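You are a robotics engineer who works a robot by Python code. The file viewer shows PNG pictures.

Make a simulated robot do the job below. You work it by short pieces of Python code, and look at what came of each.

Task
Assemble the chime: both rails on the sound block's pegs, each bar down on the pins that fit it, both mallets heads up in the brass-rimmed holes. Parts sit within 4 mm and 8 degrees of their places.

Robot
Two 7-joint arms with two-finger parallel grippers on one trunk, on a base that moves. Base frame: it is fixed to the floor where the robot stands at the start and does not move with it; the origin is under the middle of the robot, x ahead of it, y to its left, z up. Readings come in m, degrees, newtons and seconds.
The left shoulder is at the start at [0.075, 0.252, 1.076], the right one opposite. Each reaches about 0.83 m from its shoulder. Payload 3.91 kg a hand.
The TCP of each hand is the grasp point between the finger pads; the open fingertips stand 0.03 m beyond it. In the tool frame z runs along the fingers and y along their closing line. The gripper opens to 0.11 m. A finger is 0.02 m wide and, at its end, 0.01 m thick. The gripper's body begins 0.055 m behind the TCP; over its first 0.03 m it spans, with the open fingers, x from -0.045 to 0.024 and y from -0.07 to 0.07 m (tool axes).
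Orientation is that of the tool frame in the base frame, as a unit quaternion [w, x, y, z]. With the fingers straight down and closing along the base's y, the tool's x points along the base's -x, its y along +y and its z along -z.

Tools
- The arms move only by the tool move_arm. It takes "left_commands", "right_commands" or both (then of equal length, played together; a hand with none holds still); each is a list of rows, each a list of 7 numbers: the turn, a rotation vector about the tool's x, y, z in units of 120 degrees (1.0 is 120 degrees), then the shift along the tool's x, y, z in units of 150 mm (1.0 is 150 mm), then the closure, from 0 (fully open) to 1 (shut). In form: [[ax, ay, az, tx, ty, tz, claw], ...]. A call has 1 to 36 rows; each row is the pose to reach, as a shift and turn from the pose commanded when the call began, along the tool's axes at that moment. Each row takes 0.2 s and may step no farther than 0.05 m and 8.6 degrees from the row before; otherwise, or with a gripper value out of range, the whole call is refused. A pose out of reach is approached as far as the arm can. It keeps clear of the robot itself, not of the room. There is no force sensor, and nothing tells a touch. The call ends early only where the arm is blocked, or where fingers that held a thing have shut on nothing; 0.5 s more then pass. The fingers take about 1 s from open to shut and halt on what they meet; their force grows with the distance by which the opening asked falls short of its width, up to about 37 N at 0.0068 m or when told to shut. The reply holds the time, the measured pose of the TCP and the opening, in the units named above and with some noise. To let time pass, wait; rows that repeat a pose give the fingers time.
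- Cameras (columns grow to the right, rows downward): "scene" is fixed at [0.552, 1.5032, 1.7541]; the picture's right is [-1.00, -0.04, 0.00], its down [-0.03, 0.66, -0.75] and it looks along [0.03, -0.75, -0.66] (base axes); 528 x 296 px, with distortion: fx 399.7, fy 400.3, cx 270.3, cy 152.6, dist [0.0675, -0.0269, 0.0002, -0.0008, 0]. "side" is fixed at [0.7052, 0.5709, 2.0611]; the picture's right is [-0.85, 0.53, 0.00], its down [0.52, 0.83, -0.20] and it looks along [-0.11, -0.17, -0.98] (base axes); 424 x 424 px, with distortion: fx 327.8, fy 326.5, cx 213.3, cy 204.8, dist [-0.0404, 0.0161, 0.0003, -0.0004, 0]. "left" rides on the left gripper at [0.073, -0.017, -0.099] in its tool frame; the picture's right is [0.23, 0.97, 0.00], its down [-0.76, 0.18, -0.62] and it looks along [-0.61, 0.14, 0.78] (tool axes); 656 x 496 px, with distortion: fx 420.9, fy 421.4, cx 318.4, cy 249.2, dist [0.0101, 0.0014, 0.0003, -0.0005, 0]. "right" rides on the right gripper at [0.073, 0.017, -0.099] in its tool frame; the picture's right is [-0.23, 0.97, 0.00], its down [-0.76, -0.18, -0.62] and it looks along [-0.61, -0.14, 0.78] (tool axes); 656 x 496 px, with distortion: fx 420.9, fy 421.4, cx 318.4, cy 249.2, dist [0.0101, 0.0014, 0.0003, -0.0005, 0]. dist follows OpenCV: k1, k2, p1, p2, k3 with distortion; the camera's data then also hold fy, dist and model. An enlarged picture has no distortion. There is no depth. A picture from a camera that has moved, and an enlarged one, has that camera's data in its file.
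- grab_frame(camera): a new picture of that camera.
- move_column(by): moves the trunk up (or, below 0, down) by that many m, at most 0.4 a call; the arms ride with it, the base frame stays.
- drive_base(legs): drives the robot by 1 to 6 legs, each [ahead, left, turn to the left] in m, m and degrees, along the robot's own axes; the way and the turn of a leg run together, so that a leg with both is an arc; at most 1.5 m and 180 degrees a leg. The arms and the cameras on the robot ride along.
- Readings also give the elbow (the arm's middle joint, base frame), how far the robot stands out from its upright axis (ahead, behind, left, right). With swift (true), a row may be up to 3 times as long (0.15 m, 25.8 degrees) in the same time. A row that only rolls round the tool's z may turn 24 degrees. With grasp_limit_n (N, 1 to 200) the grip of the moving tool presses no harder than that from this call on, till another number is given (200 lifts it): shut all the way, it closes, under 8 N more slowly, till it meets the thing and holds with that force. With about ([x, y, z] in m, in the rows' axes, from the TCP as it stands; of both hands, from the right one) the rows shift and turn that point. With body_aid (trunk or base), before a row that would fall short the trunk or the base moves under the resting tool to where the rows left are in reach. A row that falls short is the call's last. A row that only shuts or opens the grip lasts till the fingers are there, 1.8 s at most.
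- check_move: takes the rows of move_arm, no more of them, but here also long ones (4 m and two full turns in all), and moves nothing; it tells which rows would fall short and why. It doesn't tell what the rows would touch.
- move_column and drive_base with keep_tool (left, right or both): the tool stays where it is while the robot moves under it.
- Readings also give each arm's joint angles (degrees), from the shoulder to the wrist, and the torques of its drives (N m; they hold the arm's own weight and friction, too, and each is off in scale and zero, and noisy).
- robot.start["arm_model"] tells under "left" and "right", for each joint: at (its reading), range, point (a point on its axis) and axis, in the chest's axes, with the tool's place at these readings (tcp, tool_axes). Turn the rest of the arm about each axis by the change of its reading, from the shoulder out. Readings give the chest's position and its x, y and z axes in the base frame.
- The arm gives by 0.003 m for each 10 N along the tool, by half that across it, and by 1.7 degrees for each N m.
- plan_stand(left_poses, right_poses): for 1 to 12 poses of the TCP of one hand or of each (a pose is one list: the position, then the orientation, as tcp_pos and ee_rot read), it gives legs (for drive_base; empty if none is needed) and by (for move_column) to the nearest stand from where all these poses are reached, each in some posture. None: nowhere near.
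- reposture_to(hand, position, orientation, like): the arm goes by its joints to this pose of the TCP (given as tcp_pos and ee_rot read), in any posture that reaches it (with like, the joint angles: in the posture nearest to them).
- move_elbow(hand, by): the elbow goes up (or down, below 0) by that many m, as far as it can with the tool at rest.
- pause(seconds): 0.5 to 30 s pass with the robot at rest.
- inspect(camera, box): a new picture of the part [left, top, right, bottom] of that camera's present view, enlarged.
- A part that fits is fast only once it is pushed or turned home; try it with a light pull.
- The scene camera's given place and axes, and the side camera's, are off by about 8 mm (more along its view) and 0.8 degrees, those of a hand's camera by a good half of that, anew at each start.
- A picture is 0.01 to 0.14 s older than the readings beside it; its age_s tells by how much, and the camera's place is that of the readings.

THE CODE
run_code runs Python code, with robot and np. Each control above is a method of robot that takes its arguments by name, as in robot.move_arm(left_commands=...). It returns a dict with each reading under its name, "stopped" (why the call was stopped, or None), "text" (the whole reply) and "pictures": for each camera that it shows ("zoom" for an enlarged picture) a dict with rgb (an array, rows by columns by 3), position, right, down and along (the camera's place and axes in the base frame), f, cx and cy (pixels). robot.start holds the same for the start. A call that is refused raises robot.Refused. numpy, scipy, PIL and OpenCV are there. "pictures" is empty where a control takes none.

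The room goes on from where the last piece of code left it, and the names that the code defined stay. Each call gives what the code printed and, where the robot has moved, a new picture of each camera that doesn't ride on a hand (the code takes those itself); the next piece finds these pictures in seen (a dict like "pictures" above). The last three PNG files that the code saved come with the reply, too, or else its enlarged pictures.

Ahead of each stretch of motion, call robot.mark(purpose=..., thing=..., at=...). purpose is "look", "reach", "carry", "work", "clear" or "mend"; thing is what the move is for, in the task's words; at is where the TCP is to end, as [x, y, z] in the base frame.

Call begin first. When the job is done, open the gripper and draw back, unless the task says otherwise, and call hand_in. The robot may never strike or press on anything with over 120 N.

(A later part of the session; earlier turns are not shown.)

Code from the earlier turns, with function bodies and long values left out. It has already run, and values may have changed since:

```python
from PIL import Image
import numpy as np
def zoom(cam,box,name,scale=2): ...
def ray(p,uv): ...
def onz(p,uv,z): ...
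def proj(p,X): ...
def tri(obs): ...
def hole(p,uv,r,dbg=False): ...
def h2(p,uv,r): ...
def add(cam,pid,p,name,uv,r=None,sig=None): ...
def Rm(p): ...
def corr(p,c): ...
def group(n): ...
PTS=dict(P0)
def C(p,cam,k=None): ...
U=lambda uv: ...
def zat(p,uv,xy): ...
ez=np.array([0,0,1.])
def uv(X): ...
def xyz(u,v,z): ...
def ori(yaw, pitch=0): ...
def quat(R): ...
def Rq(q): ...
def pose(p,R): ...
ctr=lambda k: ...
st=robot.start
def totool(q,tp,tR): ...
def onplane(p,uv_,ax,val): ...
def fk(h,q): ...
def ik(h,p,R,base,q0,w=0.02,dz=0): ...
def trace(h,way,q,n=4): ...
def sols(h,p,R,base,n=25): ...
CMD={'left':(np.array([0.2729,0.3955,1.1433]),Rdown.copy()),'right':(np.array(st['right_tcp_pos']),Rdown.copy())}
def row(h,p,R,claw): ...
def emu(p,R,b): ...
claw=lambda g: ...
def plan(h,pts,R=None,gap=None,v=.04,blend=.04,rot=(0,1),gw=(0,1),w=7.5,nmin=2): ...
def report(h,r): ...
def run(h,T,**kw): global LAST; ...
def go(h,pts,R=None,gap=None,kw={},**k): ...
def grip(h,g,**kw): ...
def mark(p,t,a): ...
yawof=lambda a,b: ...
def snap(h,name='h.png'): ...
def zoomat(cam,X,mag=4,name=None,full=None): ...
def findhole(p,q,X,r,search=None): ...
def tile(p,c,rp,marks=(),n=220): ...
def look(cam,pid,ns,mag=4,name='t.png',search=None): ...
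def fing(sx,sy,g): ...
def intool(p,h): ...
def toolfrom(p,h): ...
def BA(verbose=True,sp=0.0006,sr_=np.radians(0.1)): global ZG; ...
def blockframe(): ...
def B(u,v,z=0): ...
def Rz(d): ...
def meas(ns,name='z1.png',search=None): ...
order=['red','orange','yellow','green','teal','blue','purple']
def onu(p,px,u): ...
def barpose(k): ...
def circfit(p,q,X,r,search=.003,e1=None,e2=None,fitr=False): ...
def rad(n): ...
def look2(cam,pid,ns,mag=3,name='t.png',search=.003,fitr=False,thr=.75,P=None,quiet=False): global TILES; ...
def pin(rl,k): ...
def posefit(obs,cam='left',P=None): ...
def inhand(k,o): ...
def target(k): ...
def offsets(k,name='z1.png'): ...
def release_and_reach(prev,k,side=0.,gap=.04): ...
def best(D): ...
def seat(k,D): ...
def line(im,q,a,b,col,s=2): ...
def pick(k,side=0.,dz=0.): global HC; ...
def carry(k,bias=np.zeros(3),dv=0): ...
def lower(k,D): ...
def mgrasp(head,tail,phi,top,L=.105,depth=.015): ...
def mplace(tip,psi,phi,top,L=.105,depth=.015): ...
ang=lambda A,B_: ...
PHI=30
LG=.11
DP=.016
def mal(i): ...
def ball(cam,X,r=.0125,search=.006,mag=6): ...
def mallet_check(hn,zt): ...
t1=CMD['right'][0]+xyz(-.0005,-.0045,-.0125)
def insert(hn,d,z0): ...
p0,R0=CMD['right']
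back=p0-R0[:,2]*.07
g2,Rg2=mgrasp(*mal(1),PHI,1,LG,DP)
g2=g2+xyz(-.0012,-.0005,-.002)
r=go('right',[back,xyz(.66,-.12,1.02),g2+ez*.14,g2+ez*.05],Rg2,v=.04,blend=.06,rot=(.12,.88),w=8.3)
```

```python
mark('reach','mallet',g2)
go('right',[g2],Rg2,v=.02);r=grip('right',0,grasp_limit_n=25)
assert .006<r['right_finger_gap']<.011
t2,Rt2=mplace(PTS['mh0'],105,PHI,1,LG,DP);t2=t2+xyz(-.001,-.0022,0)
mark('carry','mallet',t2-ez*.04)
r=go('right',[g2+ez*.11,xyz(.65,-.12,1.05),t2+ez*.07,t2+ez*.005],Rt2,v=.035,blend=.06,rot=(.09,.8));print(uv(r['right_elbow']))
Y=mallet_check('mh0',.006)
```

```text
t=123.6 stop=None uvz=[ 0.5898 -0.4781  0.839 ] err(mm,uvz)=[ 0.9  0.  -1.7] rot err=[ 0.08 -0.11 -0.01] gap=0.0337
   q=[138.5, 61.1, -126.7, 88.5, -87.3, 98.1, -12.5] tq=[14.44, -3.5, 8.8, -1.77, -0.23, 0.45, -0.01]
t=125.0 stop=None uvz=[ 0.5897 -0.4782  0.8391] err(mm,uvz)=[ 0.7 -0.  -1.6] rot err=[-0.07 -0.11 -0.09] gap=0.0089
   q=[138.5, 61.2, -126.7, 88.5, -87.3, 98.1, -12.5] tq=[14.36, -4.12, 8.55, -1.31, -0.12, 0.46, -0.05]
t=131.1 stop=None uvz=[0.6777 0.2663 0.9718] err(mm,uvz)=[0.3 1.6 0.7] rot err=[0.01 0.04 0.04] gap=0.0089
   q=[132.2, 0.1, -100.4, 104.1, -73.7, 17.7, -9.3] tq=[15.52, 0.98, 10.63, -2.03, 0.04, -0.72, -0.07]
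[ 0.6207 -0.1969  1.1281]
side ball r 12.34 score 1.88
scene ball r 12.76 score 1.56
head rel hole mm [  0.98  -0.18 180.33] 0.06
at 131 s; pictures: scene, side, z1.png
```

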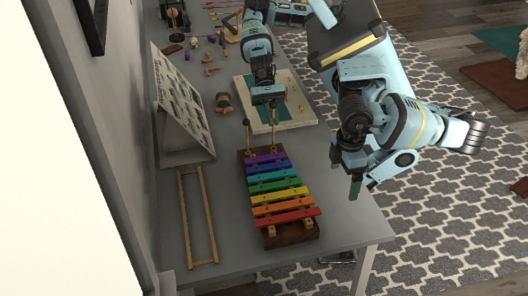

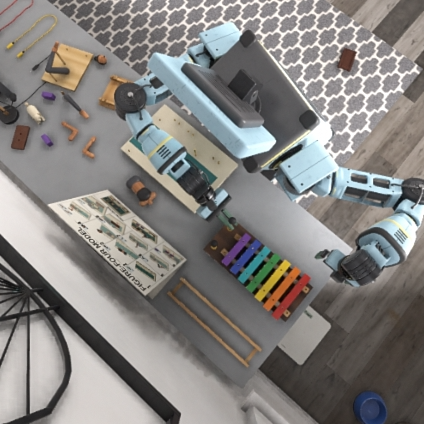

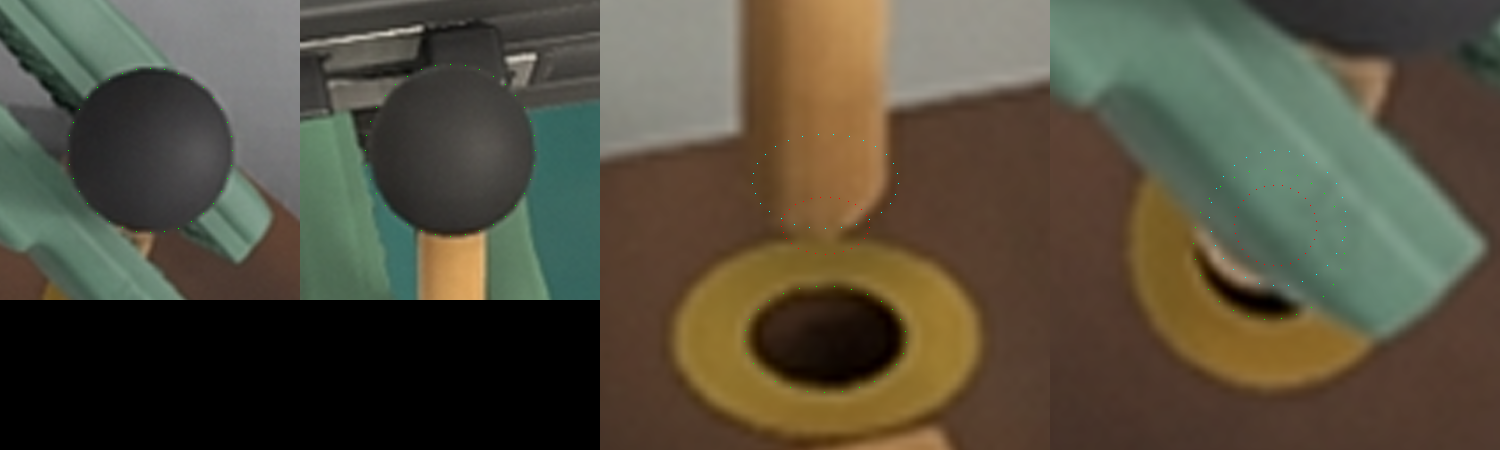

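```python
def insert(hn,d,z0):
    p=CMD['right'][0]+d-ez*z0;R=CMD['right'][1];mark('work','mallet',p-ez*.042)
    r=run('right',[(p+ez*z,R,0) for z in(.006,.002,-.002,-.006,-.010)])
    Y=mallet_check(hn,-.010)
    if abs(r['right_tcp_pos'][2]-CMD['right'][0][2])<.004 and abs(Y[2]-PTS[hn][2]-.160)<.003:
        c=(PTS[hn]-Y)*[.5,.5,0]
        r=go('right',[CMD['right'][0]+c-ez*(Y[2]-PTS[hn][2]-.1306+.0022)],v=.009)
        return mallet_check(hn,-.04)
Y=insert('mh0',xyz(-.001,.0005,0),.0103)
a=zoomat('scene',PTS['mh1']+ez*.04,4,'z2.png')
```

```text
t=132.9 stop=None uvz=[0.6782 0.2664 0.9514] err(mm,uvz)=[1.8 1.2 0.6] rot err=[ 0.13 -0.12 -0.05] gap=0.0089
   q=[131.1, -0.5, -103.7, 104.1, -75.0, 14.3, -9.7] tq=[15.7, 2.0, 9.63, -1.43, -0.05, -0.52, 0.02]
side ball r 12.23 score 1.8
scene ball r 12.63 score 1.55
head rel hole mm [  0.28  -0.88 158.56] 0.1
t=134.5 stop=None uvz=[0.677  0.2655 0.9228] err(mm,uvz)=[ 0.7 -0.1  2.2] rot err=[ 0.13 -0.12 -0.05] gap=0.0089
   q=[129.5, -1.3, -107.1, 103.6, -77.5, 11.3, -9.2] tq=[13.44, 0.35, 7.17, -1.4, -0.14, -0.03, -0.17]
side ball r 12.29 score 1.77
scene ball r 12.52 score 1.58
head rel hole mm [ -0.82  -2.57 130.58] 0.08
at 135 s; pictures: scene, side, z1.png, z2.png
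```

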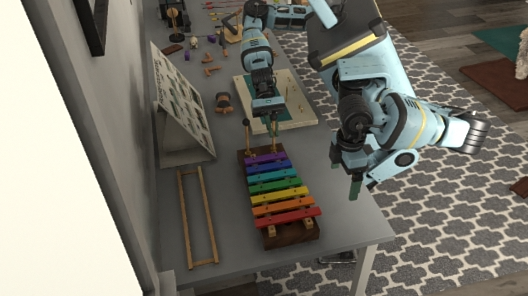

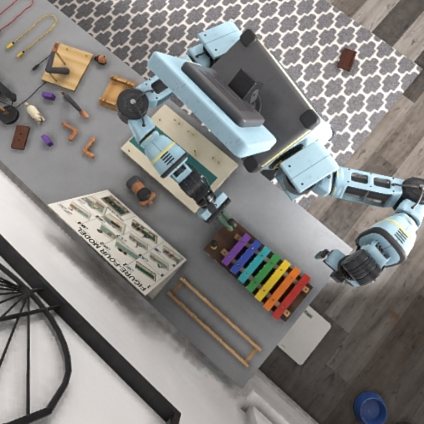

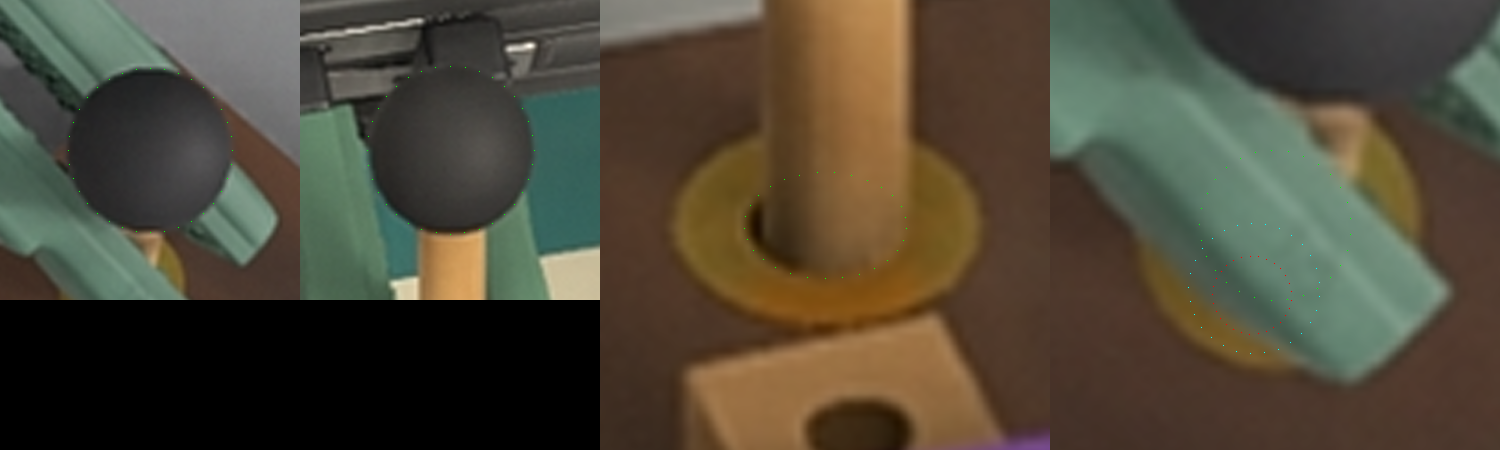

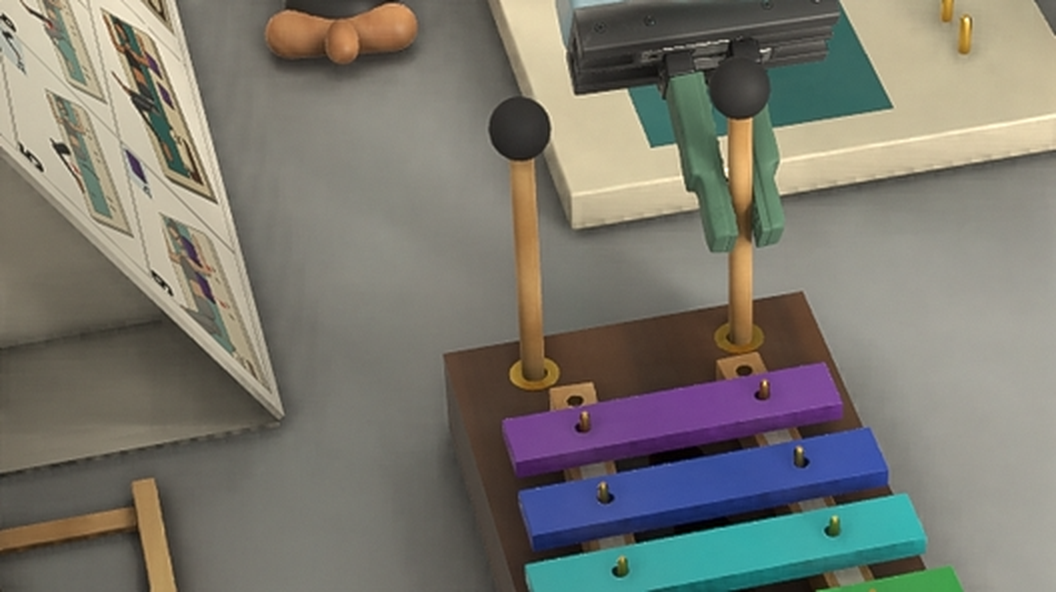

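```python
p0,R0=CMD['right'];back=p0-R0[:,2]*.07;end=p0+xyz(.01,-.16,.12)
print(robot.check_move(right_commands=[row('right',p,R0,0) for p in(back,end)])['text'])
mark('clear','mallet',end)
run('right',[(p0+xyz(.0004,.001,.001),R0,.034)])
go('right',[back,end],R0,.11,v=.03,gw=(.2,1))
for n in('mh0','mh1'): mallet_check(n,-.04)
bo,bu,bv=blockframe();P={}
for i,k in enumerate(order):
    for j in(0,1): P[k+str(j)]=B((j-.5)*(.105-.005*i),.126-.042*i,.0288)
for n,(u_,v_) in dict(E0=(-.036,-.152),E1=(-.054,.151),F0=(.036,-.152),F1=(.054,.151)).items(): P[n]=B(u_,v_,.02)
o=look2('side',None,list(P),6,None,P=P,quiet=True,search=.0025)+look2('scene',None,list(P),6,None,P=P,quiet=True,search=.0025)
for n in P:
    L=[(C(a[2],a[0]),a[4]) for a in o if a[3]==n]
    if len(L)==2: X,e=tri(L);print(n,np.round(uv(X-P[n])*1e3,1),round(e[0]*1e3,2))
zoomat('scene',bo+xyz(0,-.03,.04),2,'z1.png');zoomat('side',bo+xyz(0,-.02,.03),3.3,'z2.png')
a=robot.grab_frame(camera='side')['pictures']['side']['rgb'].astype(float);b=st['pictures']['side']['rgb'].astype(float)
Image.fromarray(np.clip(np.abs(a-b)*3,0,255).astype(np.uint8)).resize((848,848)).save('z3.png')
```

```text
every row is in reach
t=135.2 stop=None uvz=[0.6776 0.2665 0.9213] err(mm,uvz)=[ 0.9 -0.1 -0.3] rot err=[ 0.13 -0.12 -0.05] gap=0.0336
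   q=[129.5, -1.5, -107.3, 103.5, -77.7, 11.2, -9.1] tq=[15.57, 0.31, 10.38, -0.78, 0.05, -0.82, -0.03]
t=138.2 stop=None uvz=[0.6852 0.1076 1.0406] err(mm,uvz)=[-1.  2. -0.] rot err=[0.02 0.1  0.26] gap=0.1099
   q=[127.4, 27.4, -85.9, 115.0, -57.8, 37.7, -28.5] tq=[16.05, -0.77, 10.06, -1.87, 0.15, -0.72, -0.06]
side ball r 12.36 score 1.54
scene ball r 12.55 score 1.82
head rel hole mm [ -0.78   1.51 130.72] 0.0
side ball r 12.19 score 1.51
scene ball r 12.51 score 2.45
head rel hole mm [  0.43   0.76 130.64] 0.11
red0 [-0.   1.7  0.2] 0.03
red1 [-0.4  1.7  0.5] 0.08
orange0 [0.7 1.8 0. ] 0.05
orange1 [0.6 1.8 0.1] 0.02
yellow0 [0.1 1.  0.3] 0.01
yellow1 [-0.   1.   0.3] 0.02
green0 [1.1 1.3 0.2] 0.03
green1 [ 1.   1.  -0.1] 0.07
teal0 [1.4 0.4 0.2] 0.11
teal1 [ 1.3  0.3 -0.1] 0.09
blue0 [-0.4  1.6 -0. ] 0.18
blue1 [-0.2  1.7  0.2] 0.23
purple0 [1.6 1.  0.1] 0.2
purple1 [1.6 1.  0. ] 0.2
E0 [ 0.5  0.9 -0.1] 0.07
E1 [ 0.6  1.2 -0.2] 0.01
F0 [ 0.5  0.8 -0.1] 0.13
F1 [-0.4  1.2 -0.4] 0.04
at 138 s; pictures: scene, side, z1.png, z2.png, z3.png
```

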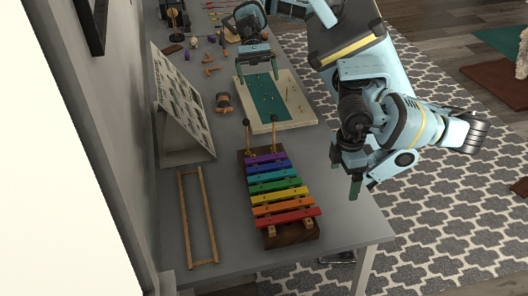

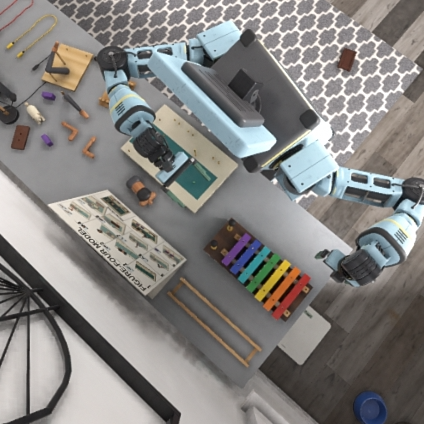

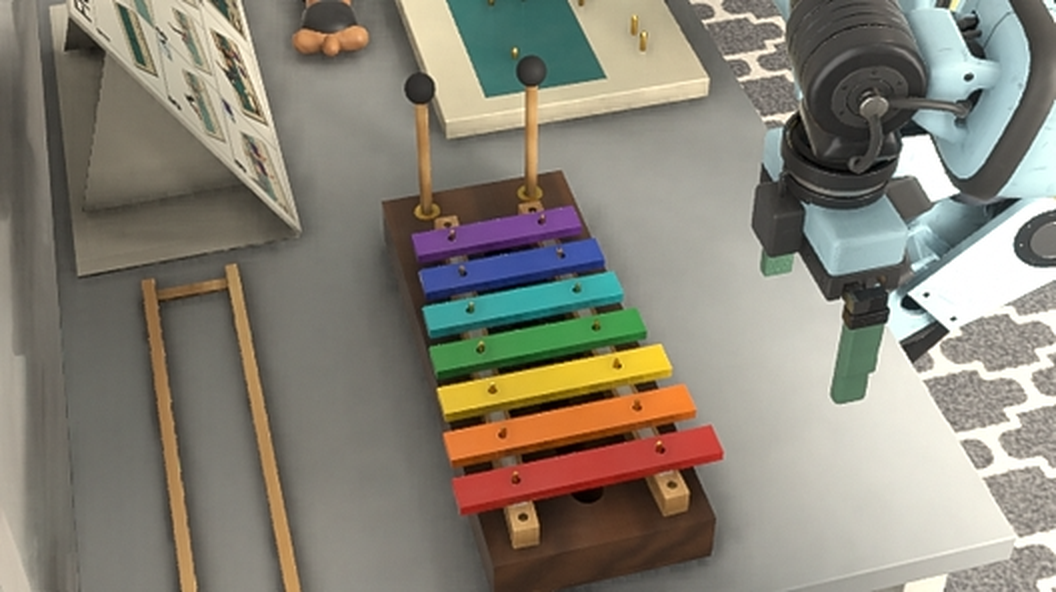

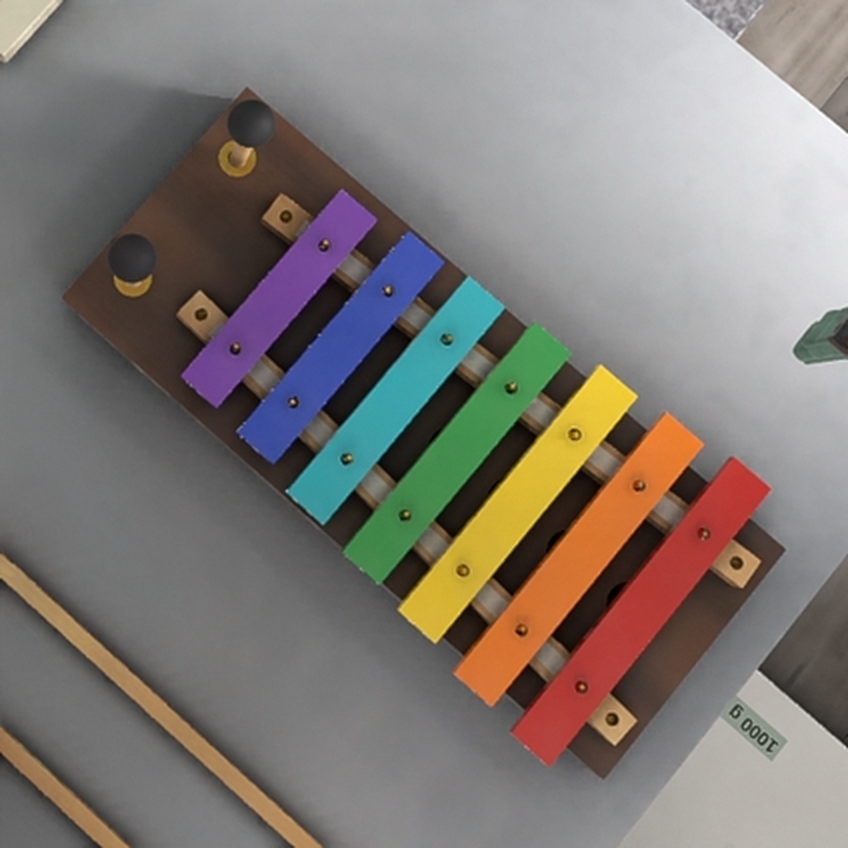

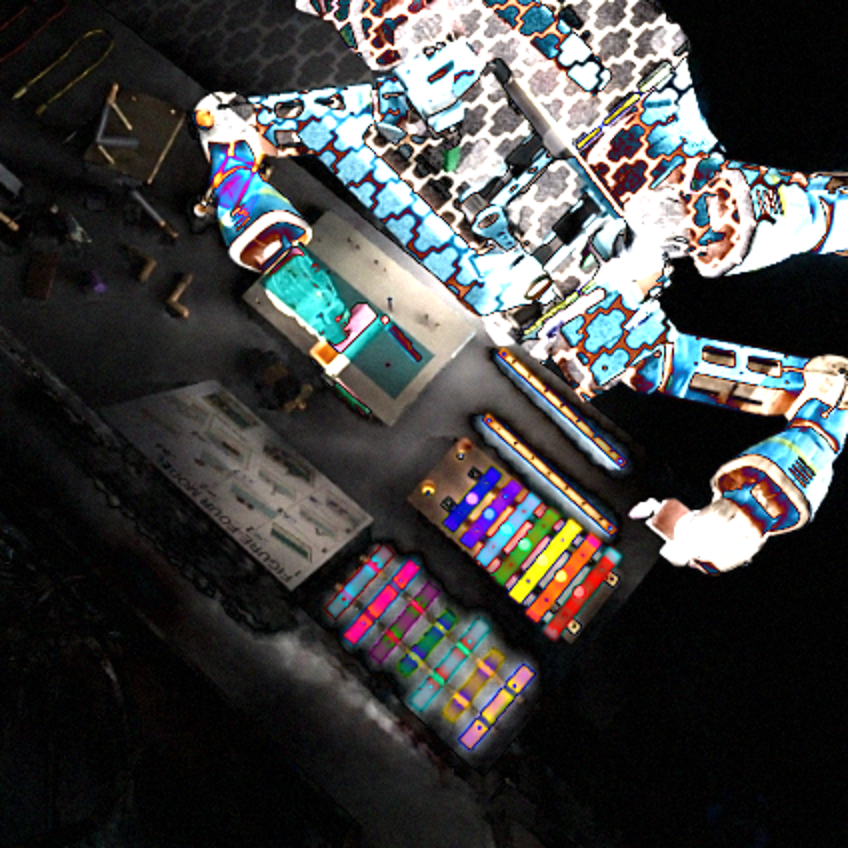

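Request:
hand_in()

```text
Handed in.
```

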